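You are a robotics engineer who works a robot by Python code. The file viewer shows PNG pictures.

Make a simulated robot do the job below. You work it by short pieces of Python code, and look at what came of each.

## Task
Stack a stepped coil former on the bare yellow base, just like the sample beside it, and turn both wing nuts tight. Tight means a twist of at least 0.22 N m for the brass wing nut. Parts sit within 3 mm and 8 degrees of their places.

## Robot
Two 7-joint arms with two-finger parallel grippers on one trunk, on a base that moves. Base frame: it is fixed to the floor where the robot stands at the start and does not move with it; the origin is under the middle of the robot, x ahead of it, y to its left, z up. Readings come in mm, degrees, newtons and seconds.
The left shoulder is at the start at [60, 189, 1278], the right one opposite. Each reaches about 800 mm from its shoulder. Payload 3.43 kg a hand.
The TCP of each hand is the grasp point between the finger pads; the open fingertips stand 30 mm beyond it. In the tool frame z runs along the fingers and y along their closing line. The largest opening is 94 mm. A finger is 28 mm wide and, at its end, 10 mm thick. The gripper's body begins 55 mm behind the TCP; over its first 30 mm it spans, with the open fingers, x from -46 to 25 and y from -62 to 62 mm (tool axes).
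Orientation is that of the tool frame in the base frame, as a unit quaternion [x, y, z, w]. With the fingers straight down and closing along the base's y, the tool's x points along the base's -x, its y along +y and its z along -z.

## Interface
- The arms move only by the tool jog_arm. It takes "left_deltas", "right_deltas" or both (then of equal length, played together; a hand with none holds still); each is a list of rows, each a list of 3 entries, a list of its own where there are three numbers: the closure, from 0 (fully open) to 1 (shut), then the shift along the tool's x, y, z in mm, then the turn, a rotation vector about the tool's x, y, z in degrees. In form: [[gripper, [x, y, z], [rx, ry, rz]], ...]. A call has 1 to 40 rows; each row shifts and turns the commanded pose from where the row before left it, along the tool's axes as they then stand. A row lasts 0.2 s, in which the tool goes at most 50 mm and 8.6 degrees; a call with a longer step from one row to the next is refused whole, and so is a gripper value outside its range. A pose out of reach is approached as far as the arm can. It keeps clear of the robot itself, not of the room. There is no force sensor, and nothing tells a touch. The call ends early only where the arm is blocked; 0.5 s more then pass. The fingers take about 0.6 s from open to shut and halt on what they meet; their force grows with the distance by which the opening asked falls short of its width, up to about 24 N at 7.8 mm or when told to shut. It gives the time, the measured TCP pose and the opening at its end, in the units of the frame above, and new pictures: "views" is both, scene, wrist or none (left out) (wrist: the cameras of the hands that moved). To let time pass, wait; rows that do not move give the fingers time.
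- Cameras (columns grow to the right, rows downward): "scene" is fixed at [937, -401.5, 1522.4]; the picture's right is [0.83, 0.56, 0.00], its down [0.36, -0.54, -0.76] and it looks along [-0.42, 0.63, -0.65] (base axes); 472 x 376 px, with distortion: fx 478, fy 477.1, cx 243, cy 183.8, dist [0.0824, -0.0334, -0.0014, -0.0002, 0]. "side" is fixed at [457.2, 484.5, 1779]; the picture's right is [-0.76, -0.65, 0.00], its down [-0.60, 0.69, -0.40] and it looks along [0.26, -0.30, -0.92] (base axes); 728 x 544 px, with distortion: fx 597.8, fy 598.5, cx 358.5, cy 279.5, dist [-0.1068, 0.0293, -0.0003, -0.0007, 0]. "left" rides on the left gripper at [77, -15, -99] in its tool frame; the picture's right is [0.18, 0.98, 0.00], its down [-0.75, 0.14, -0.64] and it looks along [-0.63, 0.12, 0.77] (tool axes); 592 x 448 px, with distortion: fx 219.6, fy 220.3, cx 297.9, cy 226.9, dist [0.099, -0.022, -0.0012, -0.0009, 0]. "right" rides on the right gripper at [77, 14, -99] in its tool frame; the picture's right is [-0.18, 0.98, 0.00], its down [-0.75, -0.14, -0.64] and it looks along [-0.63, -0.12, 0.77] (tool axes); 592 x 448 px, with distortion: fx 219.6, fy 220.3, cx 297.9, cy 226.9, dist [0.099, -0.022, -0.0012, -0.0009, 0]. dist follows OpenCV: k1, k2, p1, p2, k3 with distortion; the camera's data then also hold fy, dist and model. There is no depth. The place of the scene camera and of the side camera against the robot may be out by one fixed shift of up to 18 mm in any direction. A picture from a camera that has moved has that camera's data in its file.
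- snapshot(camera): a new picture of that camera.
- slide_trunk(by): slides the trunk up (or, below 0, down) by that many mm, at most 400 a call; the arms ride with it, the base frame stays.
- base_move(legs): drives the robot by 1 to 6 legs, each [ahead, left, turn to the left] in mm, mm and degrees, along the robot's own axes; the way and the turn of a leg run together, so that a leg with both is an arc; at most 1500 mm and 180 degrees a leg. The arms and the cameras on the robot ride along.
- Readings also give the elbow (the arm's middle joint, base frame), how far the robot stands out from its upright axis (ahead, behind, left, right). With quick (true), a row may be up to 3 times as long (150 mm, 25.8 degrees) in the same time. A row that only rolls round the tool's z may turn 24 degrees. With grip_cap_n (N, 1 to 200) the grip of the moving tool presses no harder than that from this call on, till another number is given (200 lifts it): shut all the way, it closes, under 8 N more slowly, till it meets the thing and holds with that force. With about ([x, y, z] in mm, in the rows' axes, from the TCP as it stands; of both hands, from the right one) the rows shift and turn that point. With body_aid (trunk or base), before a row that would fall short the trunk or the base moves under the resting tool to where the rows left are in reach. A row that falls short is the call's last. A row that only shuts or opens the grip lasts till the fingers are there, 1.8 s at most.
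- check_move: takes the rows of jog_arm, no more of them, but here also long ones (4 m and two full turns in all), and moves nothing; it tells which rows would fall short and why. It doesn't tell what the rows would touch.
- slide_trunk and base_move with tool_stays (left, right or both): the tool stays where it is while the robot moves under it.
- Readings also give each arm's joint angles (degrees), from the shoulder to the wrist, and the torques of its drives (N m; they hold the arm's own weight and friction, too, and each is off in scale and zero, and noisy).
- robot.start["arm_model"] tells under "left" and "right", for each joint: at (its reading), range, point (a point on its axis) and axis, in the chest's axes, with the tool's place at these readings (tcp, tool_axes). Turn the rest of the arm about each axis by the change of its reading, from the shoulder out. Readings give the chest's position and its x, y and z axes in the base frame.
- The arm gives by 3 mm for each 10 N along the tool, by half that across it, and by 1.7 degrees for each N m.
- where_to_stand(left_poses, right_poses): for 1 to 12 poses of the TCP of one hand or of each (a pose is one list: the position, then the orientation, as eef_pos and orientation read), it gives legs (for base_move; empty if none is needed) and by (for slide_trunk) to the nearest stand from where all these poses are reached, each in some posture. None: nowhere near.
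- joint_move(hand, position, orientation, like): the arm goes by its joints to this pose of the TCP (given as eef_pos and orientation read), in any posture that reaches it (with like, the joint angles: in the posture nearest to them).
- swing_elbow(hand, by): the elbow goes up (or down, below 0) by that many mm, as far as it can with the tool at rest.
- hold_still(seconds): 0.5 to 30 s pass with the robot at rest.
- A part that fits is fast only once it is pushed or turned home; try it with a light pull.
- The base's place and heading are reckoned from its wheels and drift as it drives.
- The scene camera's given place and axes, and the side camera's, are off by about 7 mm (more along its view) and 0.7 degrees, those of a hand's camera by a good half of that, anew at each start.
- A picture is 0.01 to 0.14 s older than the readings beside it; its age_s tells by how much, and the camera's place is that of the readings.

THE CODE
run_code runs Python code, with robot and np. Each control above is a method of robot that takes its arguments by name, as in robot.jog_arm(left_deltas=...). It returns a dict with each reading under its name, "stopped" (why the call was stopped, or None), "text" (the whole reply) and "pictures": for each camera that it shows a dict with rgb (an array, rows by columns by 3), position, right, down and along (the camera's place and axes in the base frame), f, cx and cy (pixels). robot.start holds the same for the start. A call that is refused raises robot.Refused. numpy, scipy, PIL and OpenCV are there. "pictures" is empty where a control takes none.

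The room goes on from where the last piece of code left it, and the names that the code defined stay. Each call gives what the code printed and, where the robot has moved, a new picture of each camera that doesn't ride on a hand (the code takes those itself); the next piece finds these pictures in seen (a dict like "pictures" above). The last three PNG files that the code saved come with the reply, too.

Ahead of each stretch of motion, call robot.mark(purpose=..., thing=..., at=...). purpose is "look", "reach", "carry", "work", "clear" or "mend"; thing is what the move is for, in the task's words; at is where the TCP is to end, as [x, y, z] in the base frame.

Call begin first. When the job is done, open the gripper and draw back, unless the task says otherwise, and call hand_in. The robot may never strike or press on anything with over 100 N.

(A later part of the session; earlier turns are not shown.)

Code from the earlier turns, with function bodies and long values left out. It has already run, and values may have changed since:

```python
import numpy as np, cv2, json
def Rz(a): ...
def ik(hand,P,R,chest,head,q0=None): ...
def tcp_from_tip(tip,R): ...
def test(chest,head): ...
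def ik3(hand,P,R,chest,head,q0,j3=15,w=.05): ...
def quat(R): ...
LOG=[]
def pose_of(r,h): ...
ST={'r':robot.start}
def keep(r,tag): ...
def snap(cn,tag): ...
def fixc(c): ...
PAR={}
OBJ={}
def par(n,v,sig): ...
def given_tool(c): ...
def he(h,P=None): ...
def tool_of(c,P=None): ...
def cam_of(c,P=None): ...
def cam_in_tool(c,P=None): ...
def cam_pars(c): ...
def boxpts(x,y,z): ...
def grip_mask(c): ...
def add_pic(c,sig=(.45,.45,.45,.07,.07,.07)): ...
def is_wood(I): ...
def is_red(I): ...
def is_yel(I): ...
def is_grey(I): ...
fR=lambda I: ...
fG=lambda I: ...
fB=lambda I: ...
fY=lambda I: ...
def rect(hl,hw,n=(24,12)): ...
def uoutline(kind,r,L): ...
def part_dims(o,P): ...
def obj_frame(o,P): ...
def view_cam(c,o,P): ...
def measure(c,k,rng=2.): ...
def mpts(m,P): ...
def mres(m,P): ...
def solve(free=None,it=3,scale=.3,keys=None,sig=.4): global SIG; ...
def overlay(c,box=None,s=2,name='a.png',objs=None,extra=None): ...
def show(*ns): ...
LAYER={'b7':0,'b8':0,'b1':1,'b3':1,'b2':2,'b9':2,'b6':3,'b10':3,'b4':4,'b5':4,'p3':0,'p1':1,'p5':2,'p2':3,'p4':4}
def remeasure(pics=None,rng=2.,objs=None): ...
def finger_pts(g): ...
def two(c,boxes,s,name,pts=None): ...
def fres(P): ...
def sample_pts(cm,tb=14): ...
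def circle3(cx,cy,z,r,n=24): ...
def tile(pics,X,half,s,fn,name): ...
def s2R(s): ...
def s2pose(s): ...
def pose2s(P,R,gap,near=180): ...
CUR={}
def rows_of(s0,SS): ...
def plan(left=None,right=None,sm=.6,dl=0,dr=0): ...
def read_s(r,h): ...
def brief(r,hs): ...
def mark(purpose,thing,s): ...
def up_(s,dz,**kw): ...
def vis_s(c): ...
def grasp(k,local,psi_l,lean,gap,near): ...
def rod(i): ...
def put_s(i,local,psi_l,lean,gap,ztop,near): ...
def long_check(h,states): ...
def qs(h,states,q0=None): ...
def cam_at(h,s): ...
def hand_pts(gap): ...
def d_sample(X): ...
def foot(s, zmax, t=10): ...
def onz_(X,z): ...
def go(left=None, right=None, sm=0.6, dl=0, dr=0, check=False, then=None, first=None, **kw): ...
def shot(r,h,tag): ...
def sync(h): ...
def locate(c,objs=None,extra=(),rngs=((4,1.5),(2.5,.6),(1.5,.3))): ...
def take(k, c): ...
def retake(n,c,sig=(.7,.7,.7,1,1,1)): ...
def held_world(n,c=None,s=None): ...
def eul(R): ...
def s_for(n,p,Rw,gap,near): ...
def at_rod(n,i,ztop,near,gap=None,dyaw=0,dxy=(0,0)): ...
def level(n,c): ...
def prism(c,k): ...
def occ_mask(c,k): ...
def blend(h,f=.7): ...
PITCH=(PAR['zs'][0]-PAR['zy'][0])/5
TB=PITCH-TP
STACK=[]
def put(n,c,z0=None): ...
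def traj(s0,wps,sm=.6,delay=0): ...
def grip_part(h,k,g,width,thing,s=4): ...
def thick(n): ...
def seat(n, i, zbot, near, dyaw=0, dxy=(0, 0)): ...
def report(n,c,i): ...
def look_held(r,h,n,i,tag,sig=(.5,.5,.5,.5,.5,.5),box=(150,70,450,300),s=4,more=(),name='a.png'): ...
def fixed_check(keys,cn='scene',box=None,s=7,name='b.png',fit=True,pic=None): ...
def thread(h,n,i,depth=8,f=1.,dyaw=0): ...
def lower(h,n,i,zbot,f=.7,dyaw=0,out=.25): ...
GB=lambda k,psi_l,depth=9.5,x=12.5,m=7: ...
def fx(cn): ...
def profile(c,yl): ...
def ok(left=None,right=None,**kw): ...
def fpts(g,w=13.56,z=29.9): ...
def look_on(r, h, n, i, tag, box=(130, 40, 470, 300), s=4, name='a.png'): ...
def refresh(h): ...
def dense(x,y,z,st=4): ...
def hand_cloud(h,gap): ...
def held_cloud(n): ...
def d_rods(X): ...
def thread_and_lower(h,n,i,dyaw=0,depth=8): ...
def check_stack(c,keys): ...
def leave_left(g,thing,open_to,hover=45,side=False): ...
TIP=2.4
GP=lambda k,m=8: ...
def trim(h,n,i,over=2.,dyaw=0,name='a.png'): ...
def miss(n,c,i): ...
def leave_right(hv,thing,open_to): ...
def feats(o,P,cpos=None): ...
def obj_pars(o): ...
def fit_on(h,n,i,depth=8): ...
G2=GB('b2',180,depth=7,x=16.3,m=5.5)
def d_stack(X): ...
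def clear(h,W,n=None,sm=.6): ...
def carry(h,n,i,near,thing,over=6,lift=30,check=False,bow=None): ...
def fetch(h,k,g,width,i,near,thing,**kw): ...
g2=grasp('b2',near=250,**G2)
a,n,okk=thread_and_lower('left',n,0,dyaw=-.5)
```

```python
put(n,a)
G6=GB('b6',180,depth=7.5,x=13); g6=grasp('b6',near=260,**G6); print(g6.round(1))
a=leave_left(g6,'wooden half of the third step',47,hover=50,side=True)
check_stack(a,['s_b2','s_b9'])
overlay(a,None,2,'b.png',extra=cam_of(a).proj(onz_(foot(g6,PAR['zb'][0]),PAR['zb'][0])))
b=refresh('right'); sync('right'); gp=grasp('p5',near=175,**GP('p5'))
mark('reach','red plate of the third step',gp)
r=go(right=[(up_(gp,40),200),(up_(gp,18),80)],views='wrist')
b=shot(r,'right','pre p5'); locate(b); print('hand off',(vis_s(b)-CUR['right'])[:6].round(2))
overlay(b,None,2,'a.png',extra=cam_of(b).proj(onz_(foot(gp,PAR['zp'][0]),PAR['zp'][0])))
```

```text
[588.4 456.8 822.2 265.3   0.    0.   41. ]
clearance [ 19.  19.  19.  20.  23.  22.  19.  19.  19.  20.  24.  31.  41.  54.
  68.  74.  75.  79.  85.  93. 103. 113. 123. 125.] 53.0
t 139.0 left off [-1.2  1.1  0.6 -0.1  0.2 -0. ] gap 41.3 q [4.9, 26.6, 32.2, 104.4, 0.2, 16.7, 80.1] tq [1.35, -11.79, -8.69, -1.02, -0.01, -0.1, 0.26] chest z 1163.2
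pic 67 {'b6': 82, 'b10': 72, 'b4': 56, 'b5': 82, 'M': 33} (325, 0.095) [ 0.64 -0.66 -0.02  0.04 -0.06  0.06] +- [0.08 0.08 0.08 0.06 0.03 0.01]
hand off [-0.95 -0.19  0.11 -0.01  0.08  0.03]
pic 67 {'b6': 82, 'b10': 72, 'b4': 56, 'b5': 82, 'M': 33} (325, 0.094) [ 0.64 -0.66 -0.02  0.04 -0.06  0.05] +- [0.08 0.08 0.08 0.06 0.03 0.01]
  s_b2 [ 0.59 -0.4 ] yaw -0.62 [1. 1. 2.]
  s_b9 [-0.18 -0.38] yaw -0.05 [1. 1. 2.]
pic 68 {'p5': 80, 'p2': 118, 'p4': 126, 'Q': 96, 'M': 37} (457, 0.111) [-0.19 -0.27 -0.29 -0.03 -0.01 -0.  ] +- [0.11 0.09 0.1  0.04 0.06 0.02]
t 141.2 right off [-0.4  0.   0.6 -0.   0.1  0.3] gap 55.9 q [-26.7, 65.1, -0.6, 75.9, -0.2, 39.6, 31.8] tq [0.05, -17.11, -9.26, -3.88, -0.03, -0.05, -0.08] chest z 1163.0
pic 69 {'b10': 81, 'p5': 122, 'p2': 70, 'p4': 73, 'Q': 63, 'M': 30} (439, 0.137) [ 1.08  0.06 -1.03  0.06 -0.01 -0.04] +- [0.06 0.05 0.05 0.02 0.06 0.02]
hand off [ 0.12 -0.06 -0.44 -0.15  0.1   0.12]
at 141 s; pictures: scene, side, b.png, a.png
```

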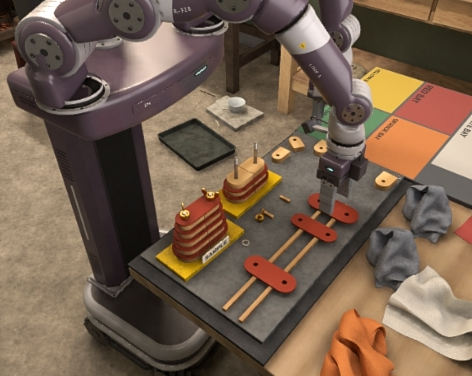

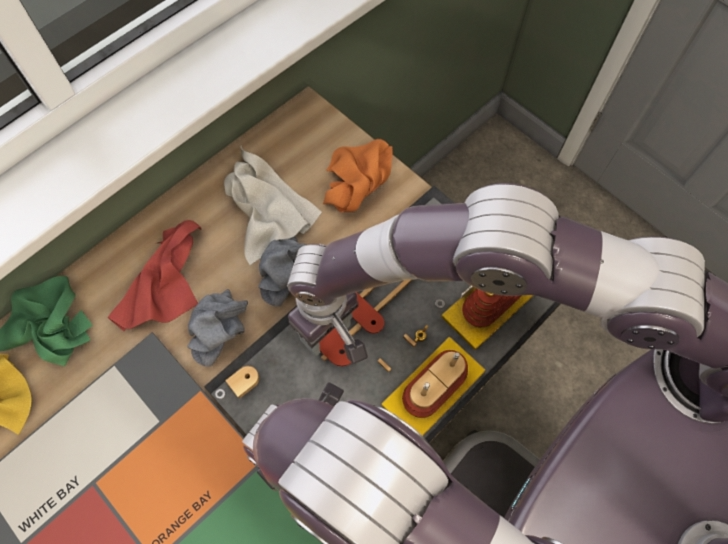

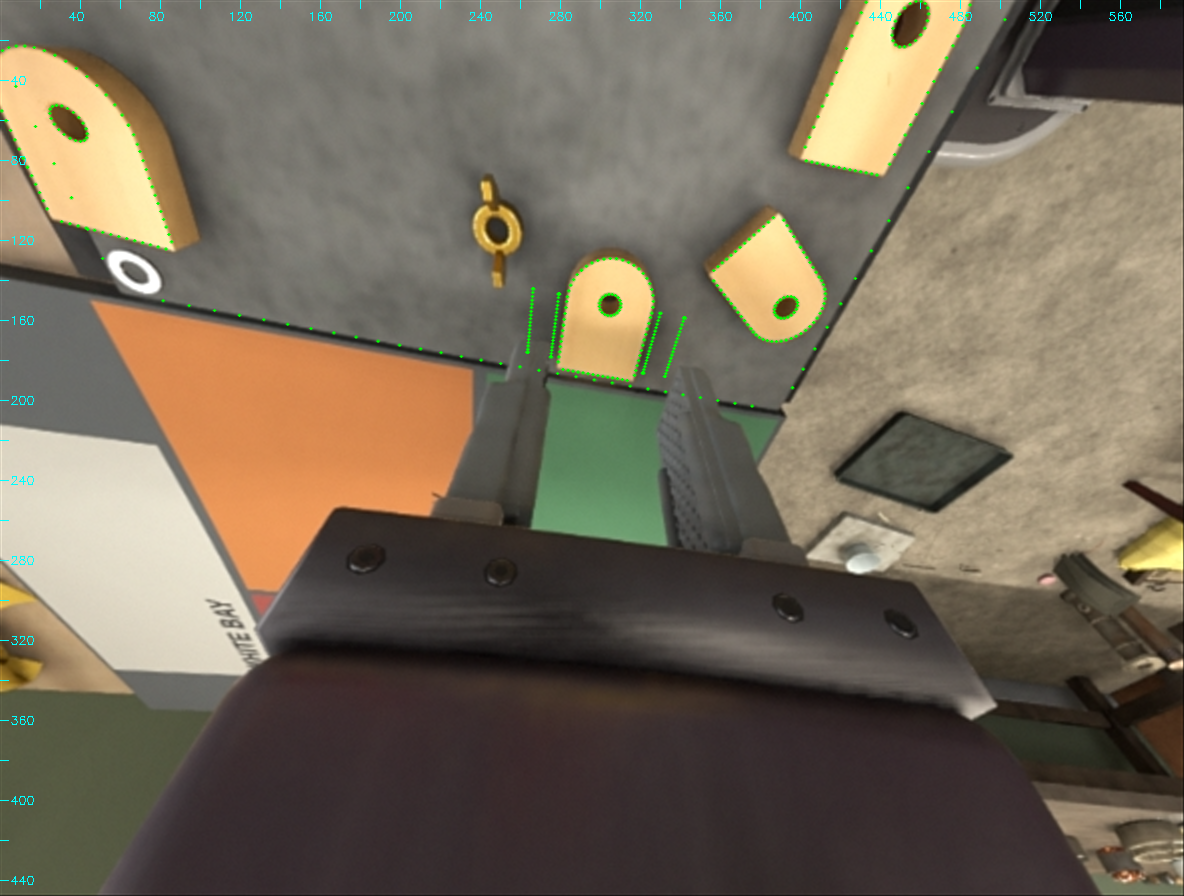

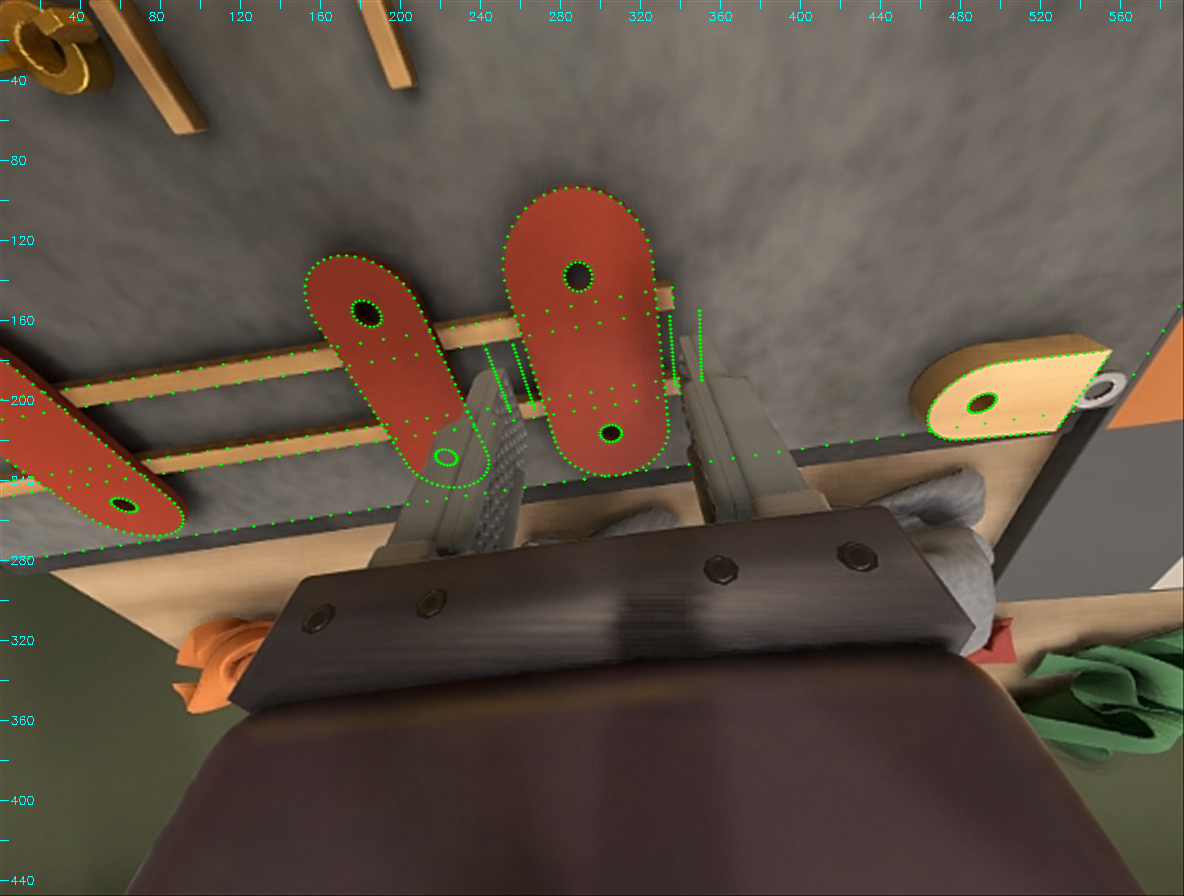

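```python
for i in (29,49): print(i,(pose2s(*tool_of(LOG[i]),0)[2]-PAR['zq'][0]).round(2))
TIP=pose2s(*tool_of(LOG[49]),0)[2]-PAR['zq'][0]
GP=lambda k,m=8:dict(local=(0,0,PAR['zq'][0]-PAR['zp'][0]+TIP+.55),psi_l=180,lean=0,gap=2*(30-3*LAYER[k])+m)
gp=grasp('p5',near=175,**GP('p5'))
b,m=fetch('right','p5',gp,48,0,265,'red plate of the third step')
```

```text
29 2.67
49 2.44
t 143.1 right off [ 0.2 -0.   0.6  0.2 -0.1  0. ] gap 47.2 q [-26.7, 67.2, 0.0, 74.6, -0.2, 38.0, 31.5] tq [-0.35, -17.36, -9.16, -3.64, -0.12, -0.04, -0.07] chest z 1163.0
pic 70 {'b10': 82, 'p2': 60, 'p4': 78, 'Q': 55, 'M': 25, 'h_p5_70': 95} (395, 0.146) [ 0.46 -0.13 -0.14  0.02  0.01 -0.02] +- [0.06 0.07 0.05 0.02 0.06 0.02]
part [700.32 276.48 827.42] [-5.    0.03 -0.01] was [699.69 276.6   -4.83] [827.64] hand off [ 0.53 -0.07  0.32  0.13 -0.08 -0.02]
via 0.55 clearance rods, sample, stack [19.3 75.8 58.7]
t 147.0 right off [-0.8 -0.1 -0.7 -0.1  0.2  0.2] gap 47.2 q [-33.5, 24.3, 11.8, 122.8, -0.4, 20.8, -51.5] tq [-0.04, -10.9, -6.9, -2.59, -0.09, -0.04, -0.02] chest z 1163.6
pic 71 {'b10': 10, 'b5': 14, 'p4': 123, 'Y': 36, 'SY': 13, 's_p3': 8, 's_p1': 16, 'Q': 89, 'M': 40, 's_b2': 14, 'h_p5_71': 82} (445, 0.111) [ 0.16 -0.59  0.06  0.02  0.02  0.03] +- [0.14 0.11 0.18 0.04 0.05 0.02]
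  hole-rod0 [ 0.31 -0.59] over tip 5.94 over base 110.37
  hole-rod1 [ 0.45 -0.6 ] over tip 5.82 over base 110.25
  ypr [-0.13  0.11 -0.13] in hand [-1.700e-01 -1.600e-01  2.917e+01  1.000e-02  0.000e+00  2.000e-02] hand off [ 0.25 -0.64 -0.14 -0.11  0.11  0.12]
at 147 s; pictures: scene, side, a.png, c.png
```

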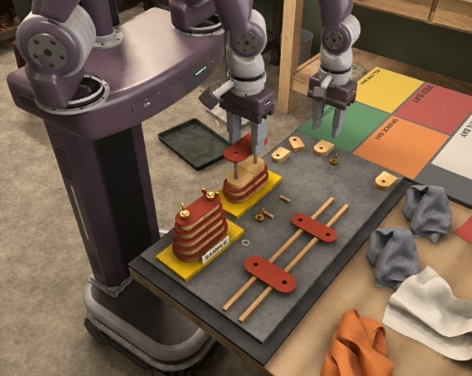

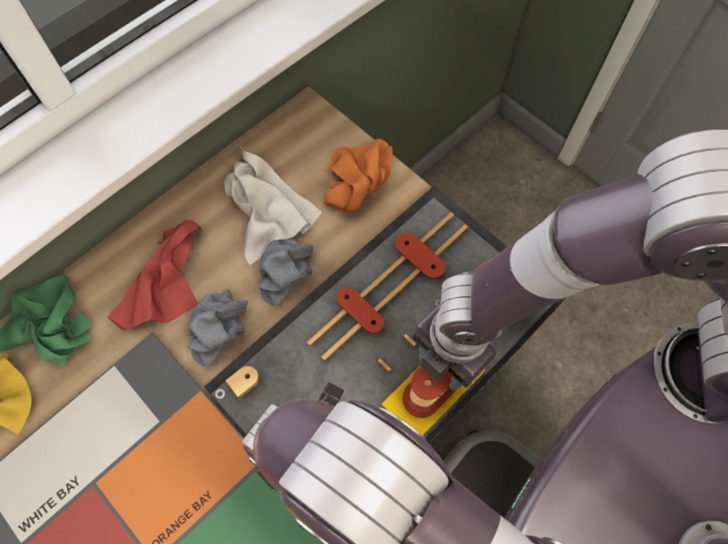

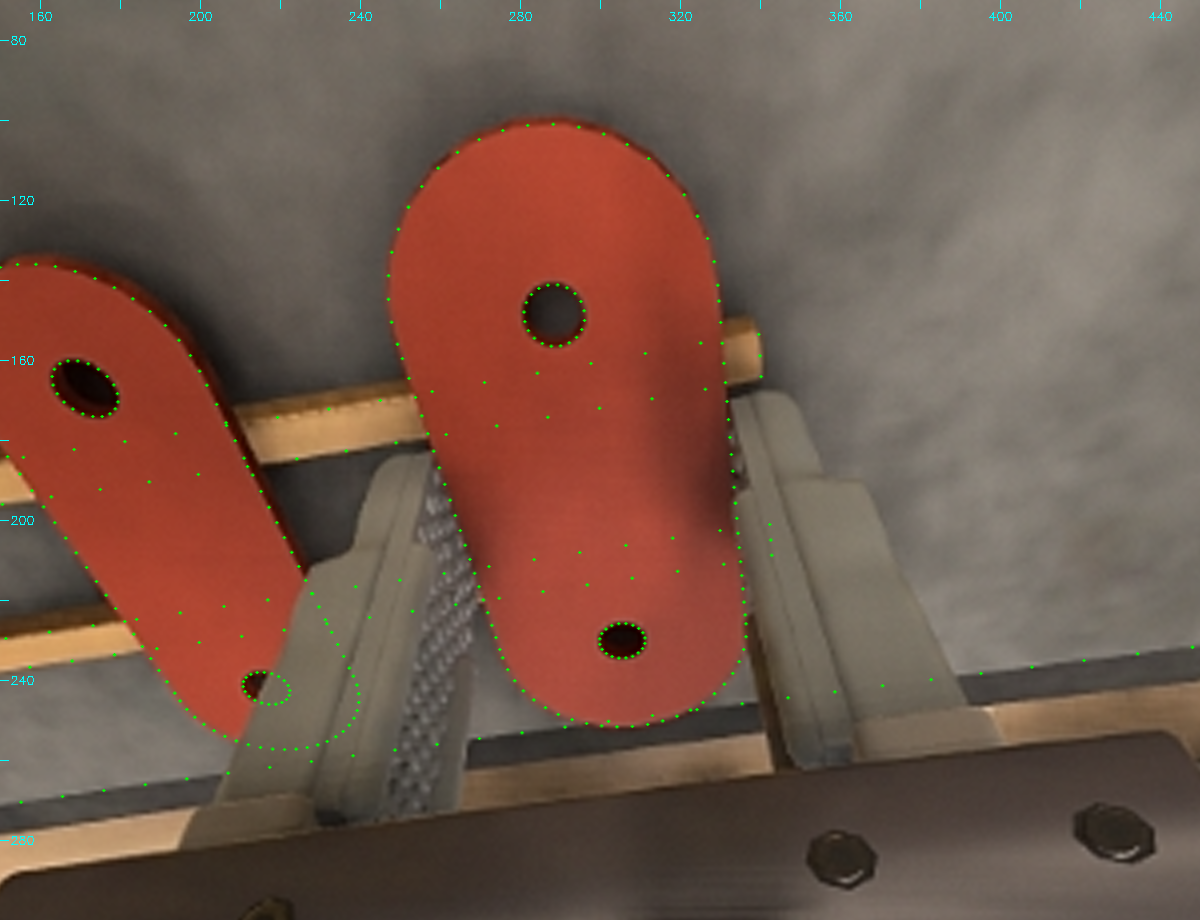

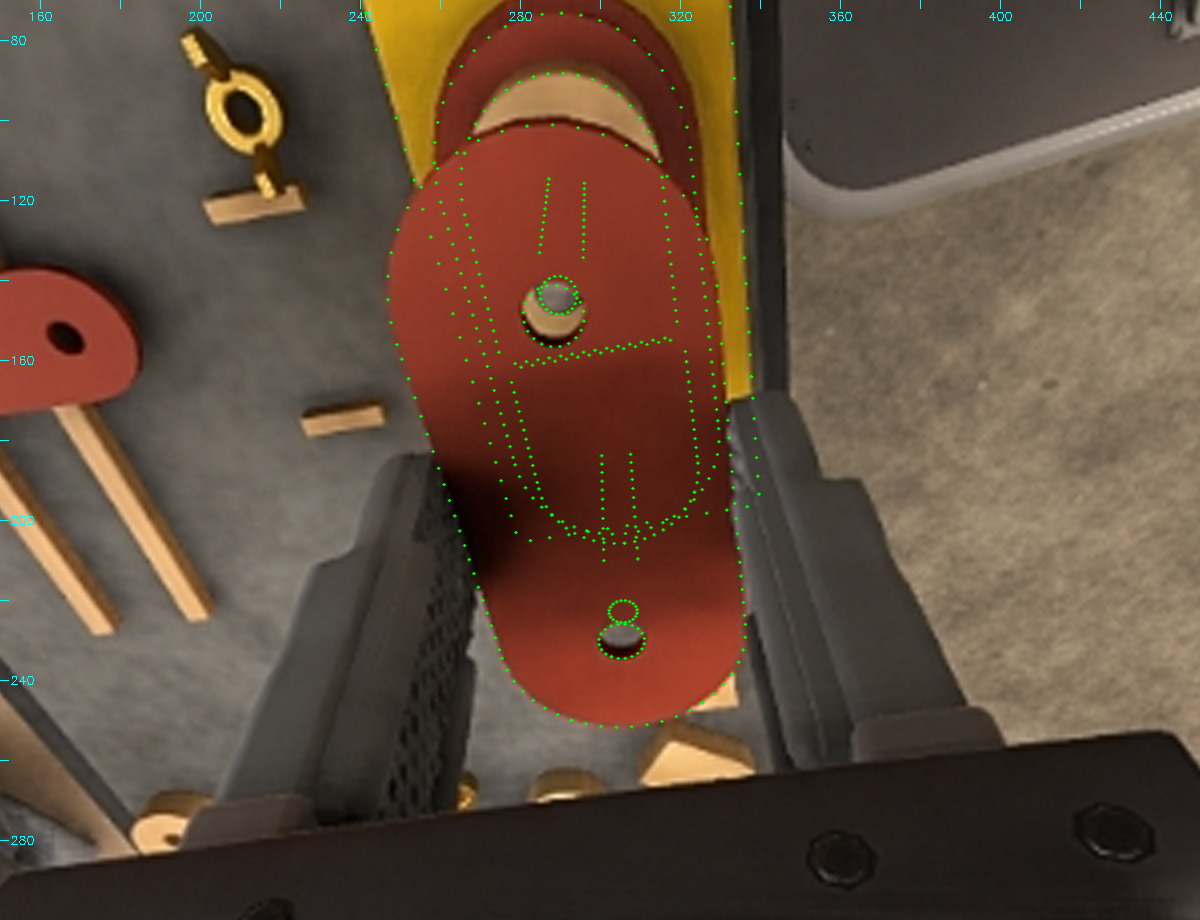

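```python
b,m,okk=fit_on('right',m,0,depth=9)
```

```text
t 148.7 right off [ 0.6  1.3  0.2 -0.1  0.2  0.3] gap 47.2 q [-33.7, 26.4, 12.9, 121.9, -0.5, 18.5, -51.2] tq [0.11, -11.11, -6.79, -2.61, -0.06, -0.03, -0.06] chest z 1163.6
pic 72 {'b4': 21, 'p4': 125, 'Y': 36, 'SY': 11, 's_p3': 8, 's_p1': 18, 'Q': 86, 'M': 35, 's_b2': 11, 'h_p5_72': 41} (392, 0.116) [-0.15  0.57 -0.18  0.    0.06 -0.03] +- [0.13 0.1  0.16 0.04 0.04 0.02]
  hole-rod0 [0.53 0.67] over tip -8.9 over base 95.53
  hole-rod1 [0.75 0.65] over tip -8.85 over base 95.59
  ypr [-0.2  -0.05 -0.17] in hand [-0.18 -0.2  29.12  0.05 -0.18  0.06] hand off [ 0.59  0.65  0.08 -0.16  0.14  0.14]
  outline px [0.3  0.93] 41 shift [-0.01 -0.04 -0.04  0.03 -0.18  0.04]
t 150.5 right off [-0.7  1.8  0.8  0.3 -0.1  0.2] gap 47.2 q [-33.7, 32.5, 16.4, 119.3, -0.7, 11.6, -51.4] tq [-0.48, -11.09, -6.84, -2.44, 0.0, 0.11, -0.01] chest z 1163.6
pic 73 {'b4': 15, 'p4': 123, 'Y': 33, 'SY': 8, 's_p3': 12, 's_p1': 10, 'Q': 73, 'M': 25, 'h_p5_73': 49} (348, 0.115) [-0.66 -0.78 -0.53 -0.02  0.04  0.01] +- [0.11 0.11 0.14 0.05 0.04 0.03]
  hole-rod0 [-0.19  0.29] over tip -52.33 over base 52.1
  hole-rod1 [-0.4  0.3] over tip -52.46 over base 51.97
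  ypr [ 0.18  0.12 -0.13] in hand [-0.15 -0.21 29.18  0.1  -0.04  0.16] hand off [-0.31  0.33  0.47  0.28 -0.02  0.09]
  outline px [0.29 1.04] 49 shift [ 0.03 -0.01  0.05  0.05  0.14  0.1 ]
  seat should be 51.2
at 151 s; pictures: scene, side, b.png, a.png
```

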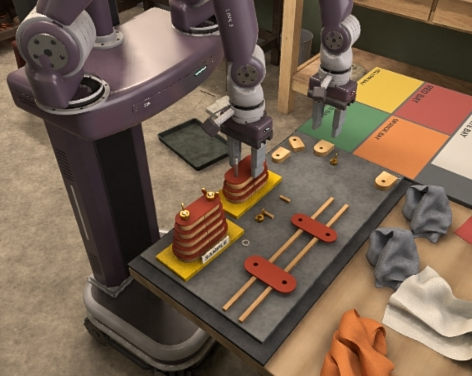

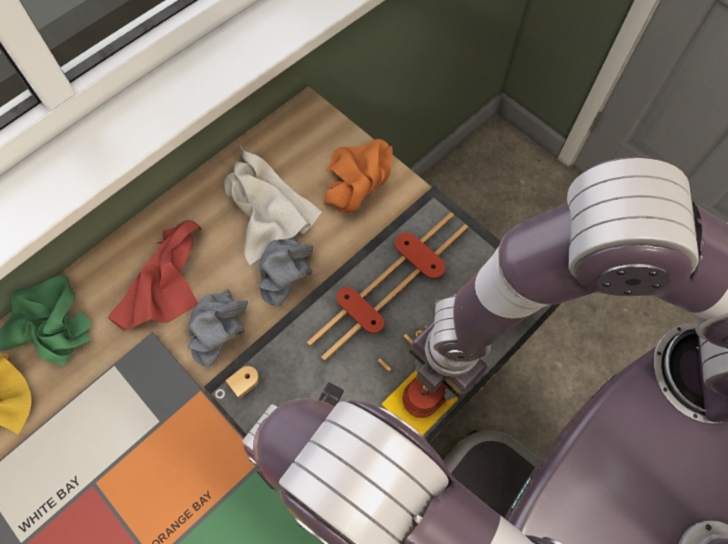

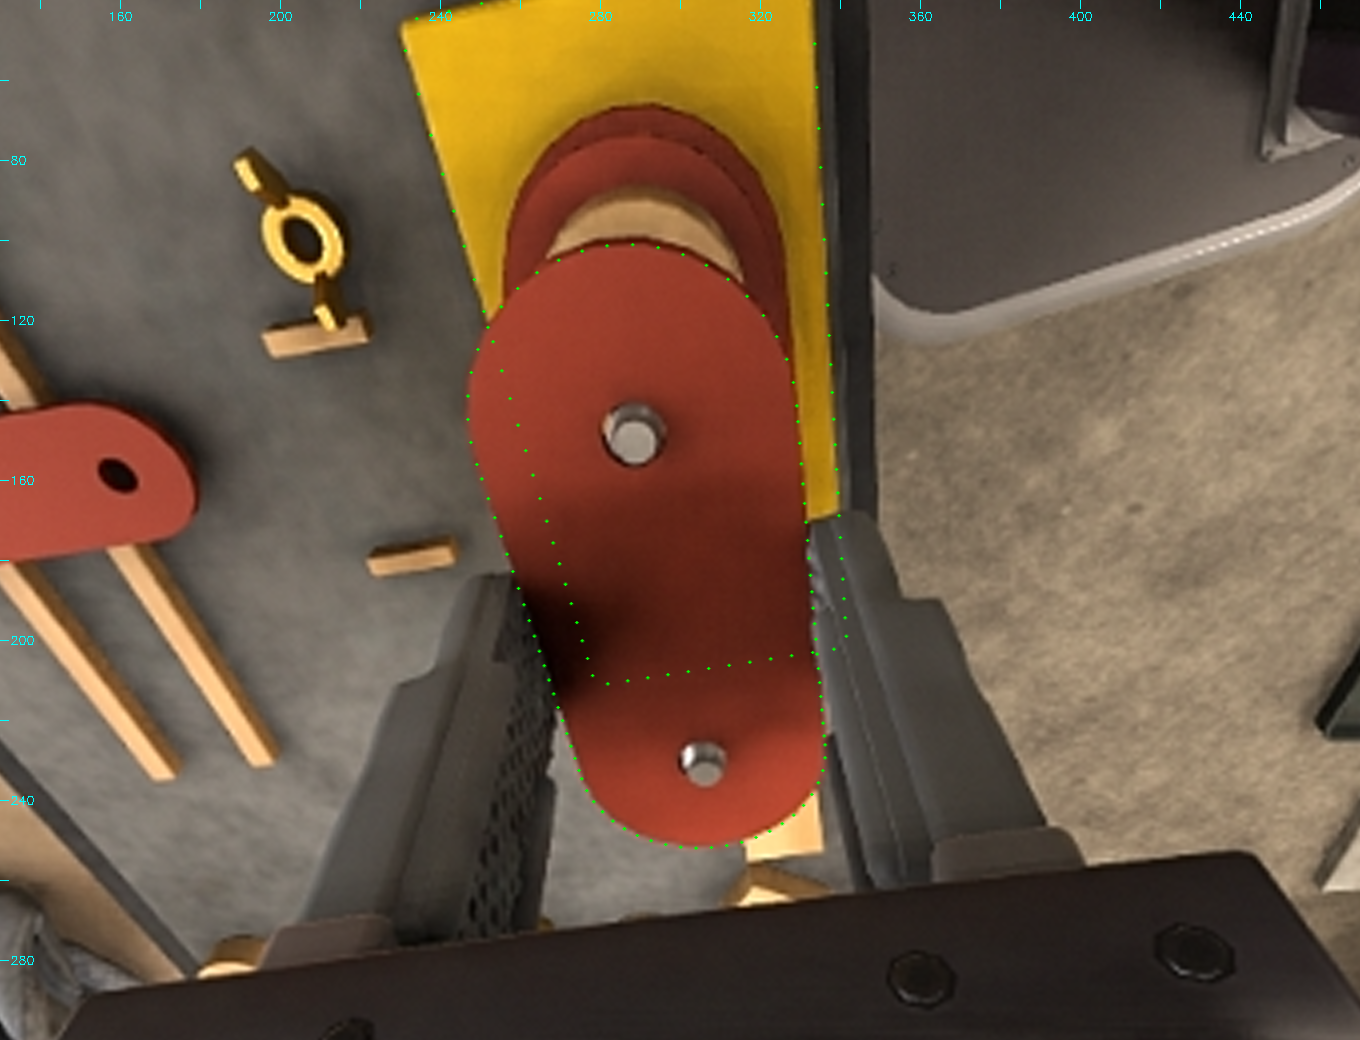

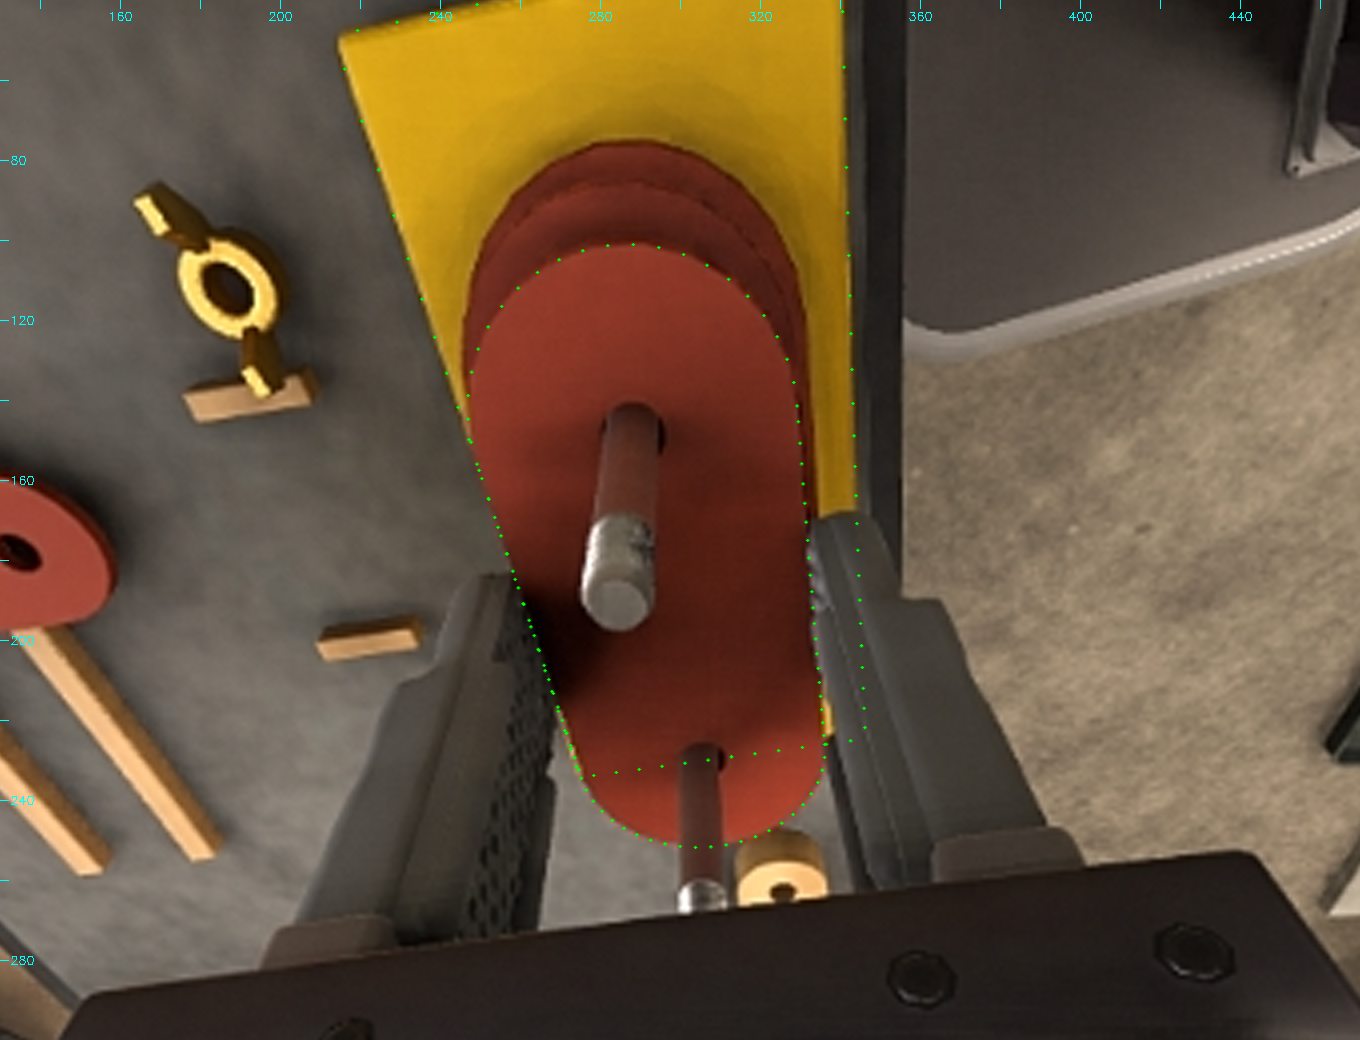

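```python
put(m,b); OBJ['R']['z0']=58
gp=grasp('p2',near=175,**GP('p2'))
b=leave_right(up_(gp,25),'red plate of the third step',55)
a=refresh('left'); g6=grasp('b6',near=260,**G6)
a,n=fetch('left','b6',g6,34,0,265,'wooden half of the fourth step')
```

```text
clearance [17. 40. 99.] [28. 72. 99.]
t 155.0 right off [-1.3  1.1 -1.3  0.2  0.3 -0.3] gap 50.0 q [-0.8, 50.0, 10.5, 92.9, 0.7, 26.6, 4.8] tq [-0.45, -15.12, -8.09, -2.83, -0.15, -0.03, -0.02] chest z 1162.5
pic 74 {'p2': 127, 'p4': 118, 'Q': 86, 'M': 36} (367, 0.133) [ 0.39  0.15  0.42 -0.04 -0.01 -0.02] +- [0.08 0.08 0.1  0.04 0.06 0.03]
hand off [-0.8   0.11 -0.94  0.21  0.16 -0.35]
pic 75 {'b6': 82, 'b10': 72, 'b4': 56, 'b5': 82, 'M': 32} (324, 0.101) [ 0.77 -0.29 -0.34  0.04 -0.12  0.05] +- [0.08 0.08 0.08 0.06 0.03 0.01]
t 157.4 left off [-0.4  0.2  1.  -0.1  0.1 -0.1] gap 33.3 q [4.9, 34.6, 34.8, 99.4, -0.1, 11.1, 80.4] tq [1.03, -12.86, -8.09, -0.12, 0.04, 0.13, 0.18] chest z 1162.5
pic 76 {'b10': 9, 'b4': 46, 'b5': 82, 'M': 28, 'h_b6_76': 49} (214, 0.111) [ 1.3   0.32  0.05  0.05 -0.04  0.08] +- [0.07 0.05 0.07 0.06 0.04 0.03]
part [588.16 444.31 829.44] [ 8.507e+01  2.000e-02 -3.100e-01] was [587.31 443.85  85.25] [829.65] hand off [0.96 0.54 0.11 0.05 0.02 0.04]
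via 0.55 clearance rods, sample, stack [15.2 86.5 62.4]
t 160.5 left off [-2.4 -0.3  1.5 -0.3  0.  -0.2] gap 33.3 q [-40.1, 17.5, 27.2, 107.2, -0.1, 28.1, 125.5] tq [1.23, -11.23, -8.89, -1.78, 0.05, -0.05, 0.18] chest z 1163.1
pic 77 {'b4': 82, 'p4': 122, 'Y': 40, 'SY': 15, 's_p1': 13, 'Q': 68, 'M': 37, 's_p5': 28, 'h_b6_77': 39} (444, 0.128) [ 0.45 -0.3   0.27 -0.   -0.04  0.06] +- [0.15 0.14 0.17 0.05 0.05 0.02]
  hole-rod0 [-1.71 -0.77] over tip 6.76 over base 111.2
  ypr [-0.17  0.03  0.12] in hand [ 1.307e+01  9.000e-02  2.283e+01 -7.000e-02 -2.000e-02  4.000e-02] hand off [-1.68 -0.79  0.76 -0.13  0.04 -0.05]
at 161 s; pictures: scene, side, a.png, c.png
```

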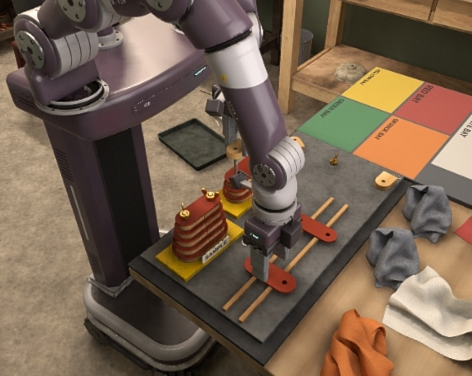

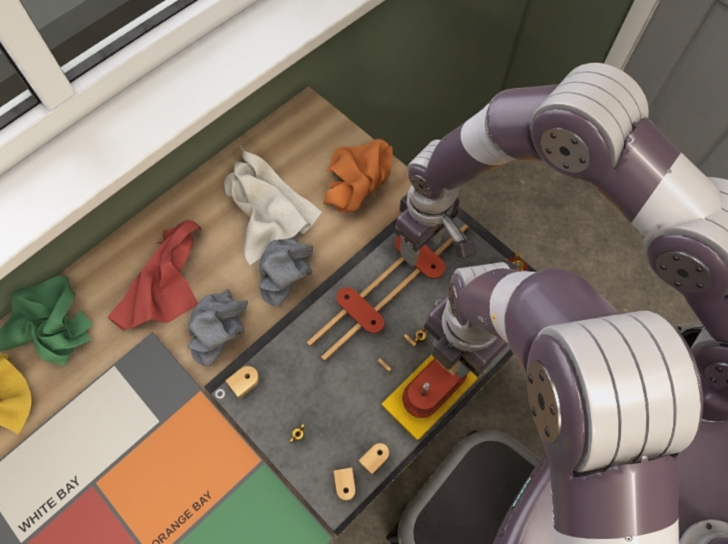

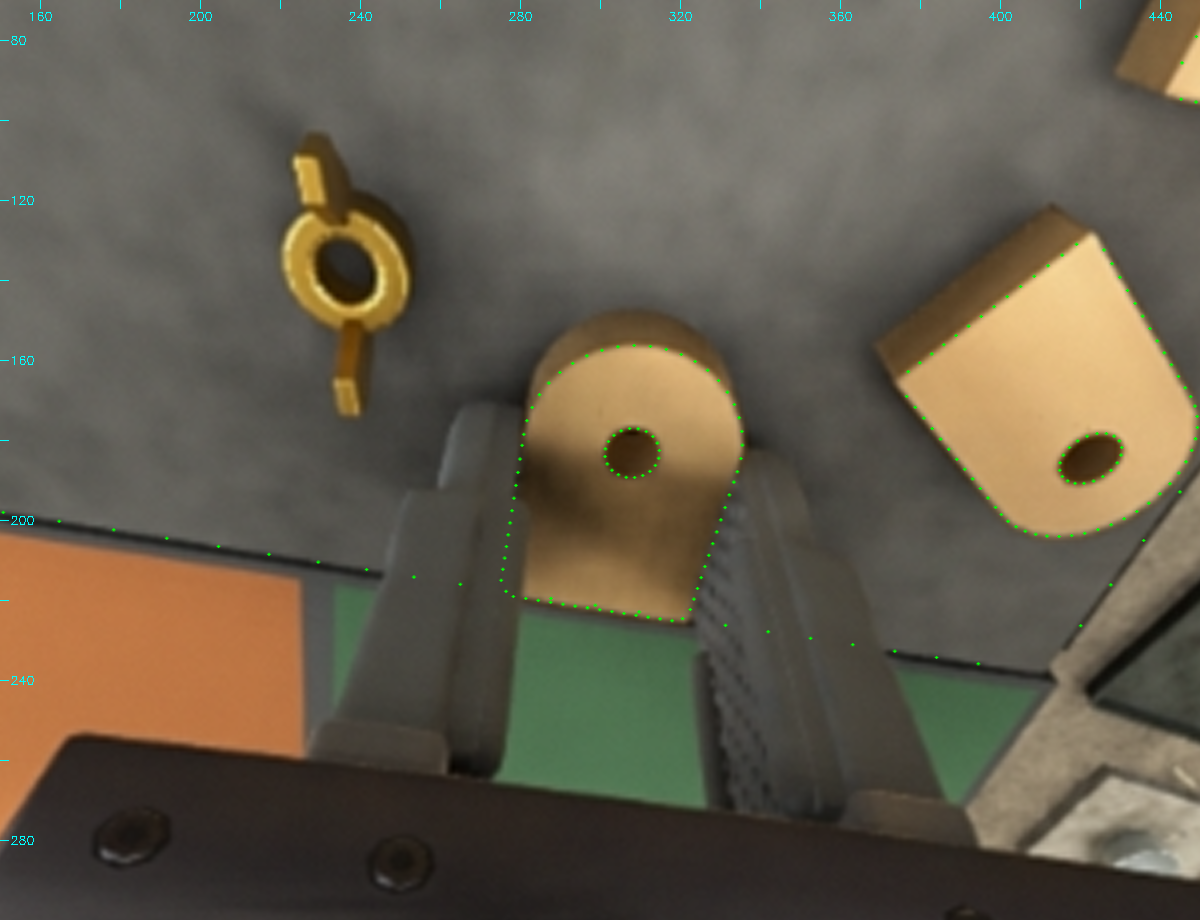

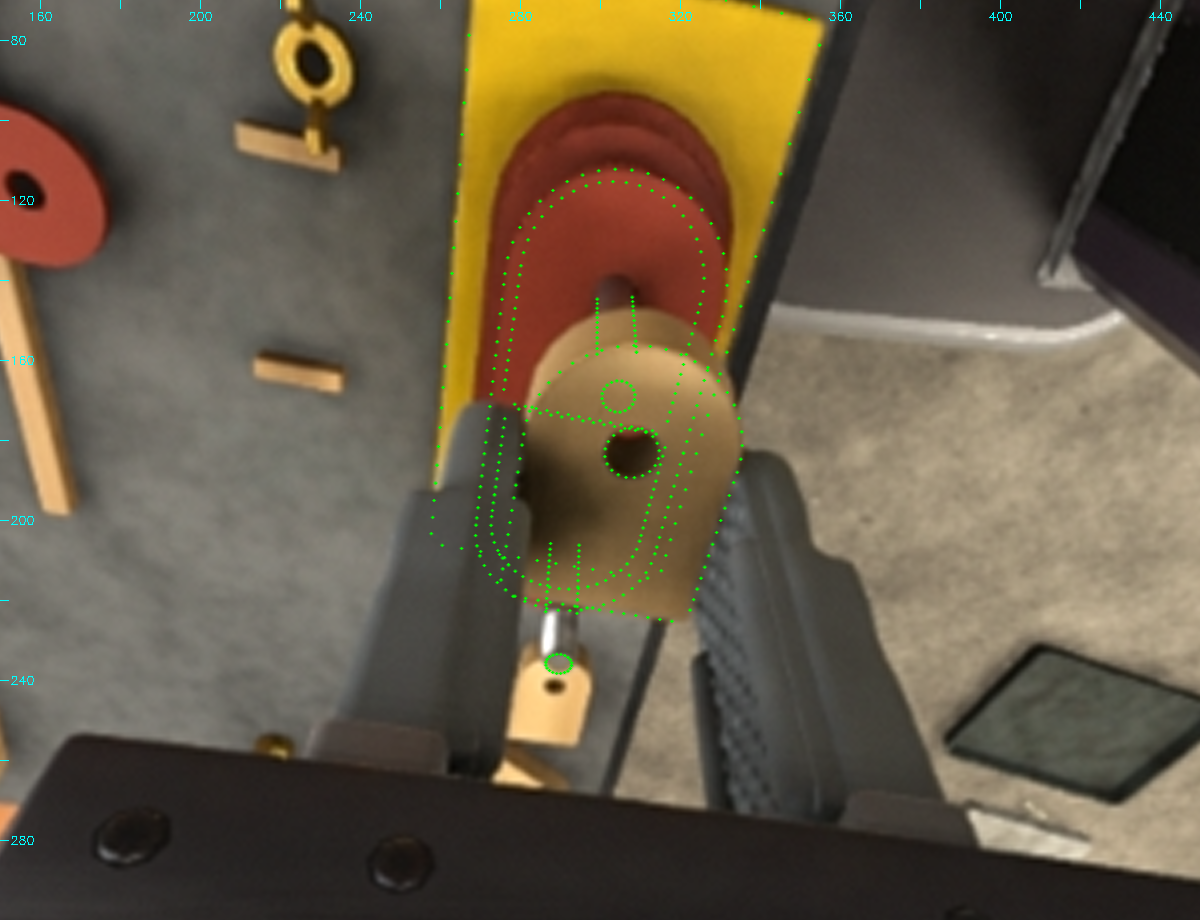

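```python
a,n,okk=fit_on('left',n,0)
```

```text
t 161.8 left off [ 0.6  0.6 -0.9  0.2 -0.4  0.3] gap 33.3 q [-40.2, 18.3, 27.5, 106.8, -1.0, 27.4, 126.9] tq [0.97, -11.86, -8.61, -1.77, -0.01, -0.02, 0.16] chest z 1163.1
pic 78 {'b4': 80, 'p4': 122, 'Y': 36, 'SY': 15, 's_p1': 10, 'Q': 68, 'M': 37, 's_p5': 27, 'h_b6_78': 37} (432, 0.134) [-0.33 -0.67 -0.48 -0.05  0.07  0.05] +- [0.15 0.13 0.16 0.05 0.05 0.02]
  hole-rod0 [ 0.61 -0.71] over tip 1.66 over base 106.1
  ypr [ 0.42 -0.36 -0.26] in hand [ 1.306e+01  1.400e-01  2.282e+01 -6.000e-02 -2.000e-02  2.000e-02] hand off [ 0.53 -0.75 -0.77  0.39 -0.35  0.26]
t 163.4 left off [-1.   0.3 -0.5 -0.2  0.3  0.1] gap 33.3 q [-39.7, 19.2, 28.4, 106.7, 0.3, 25.3, 124.7] tq [1.78, -11.41, -8.98, -1.88, 0.04, -0.01, 0.13] chest z 1163.1
pic 79 {'b4': 50, 'p4': 122, 'Y': 37, 'SY': 15, 's_p1': 9, 'Q': 68, 'M': 33, 's_p5': 32, 'h_b6_79': 17} (383, 0.118) [ 0.7  -0.24  0.7   0.02 -0.02  0.02] +- [0.14 0.13 0.17 0.05 0.05 0.02]
  hole-rod0 [ 0.11 -0.48] over tip -7.95 over base 96.49
  ypr [-0.12  0.24 -0.07] in hand [ 1.308e+01  1.100e-01  2.282e+01 -6.000e-02 -6.000e-02 -1.000e-02] hand off [ 0.11 -0.44 -0.01 -0.14  0.27  0.07]
  outline px [0.06 0.38] 17 shift [ 0.02 -0.03  0.    0.   -0.03 -0.02]
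t 164.9 left off [ 0.5  2.3  1.3 -0.3  0.3 -0.1] gap 33.3 q [-39.5, 24.5, 31.2, 104.3, 0.7, 19.6, 124.1] tq [2.02, -11.7, -8.91, -1.9, 0.05, 0.07, 0.17] chest z 1163.1
pic 80 {'p4': 113, 'Y': 34, 'SY': 14, 's_p1': 12, 'Q': 66, 'M': 19, 's_p5': 28, 'h_b6_80': 23} (309, 0.122) [ 0.43 -1.2  -0.06 -0.03 -0.06  0.05] +- [0.12 0.11 0.18 0.05 0.05 0.02]
  hole-rod0 [0.56 0.43] over tip -47.9 over base 56.53
  ypr [-0.13  0.3  -0.02] in hand [ 1.312e+01  1.500e-01  2.282e+01 -7.000e-02 -7.000e-02 -1.000e-02] hand off [ 0.66  0.74  0.85 -0.13  0.31  0.03]
  outline px [0.12 0.24] 23 shift [ 0.04  0.04  0.   -0.01 -0.01  0.  ]
  seat should be 55.2
at 165 s; pictures: scene, side, c.png, b.png, a.png
```

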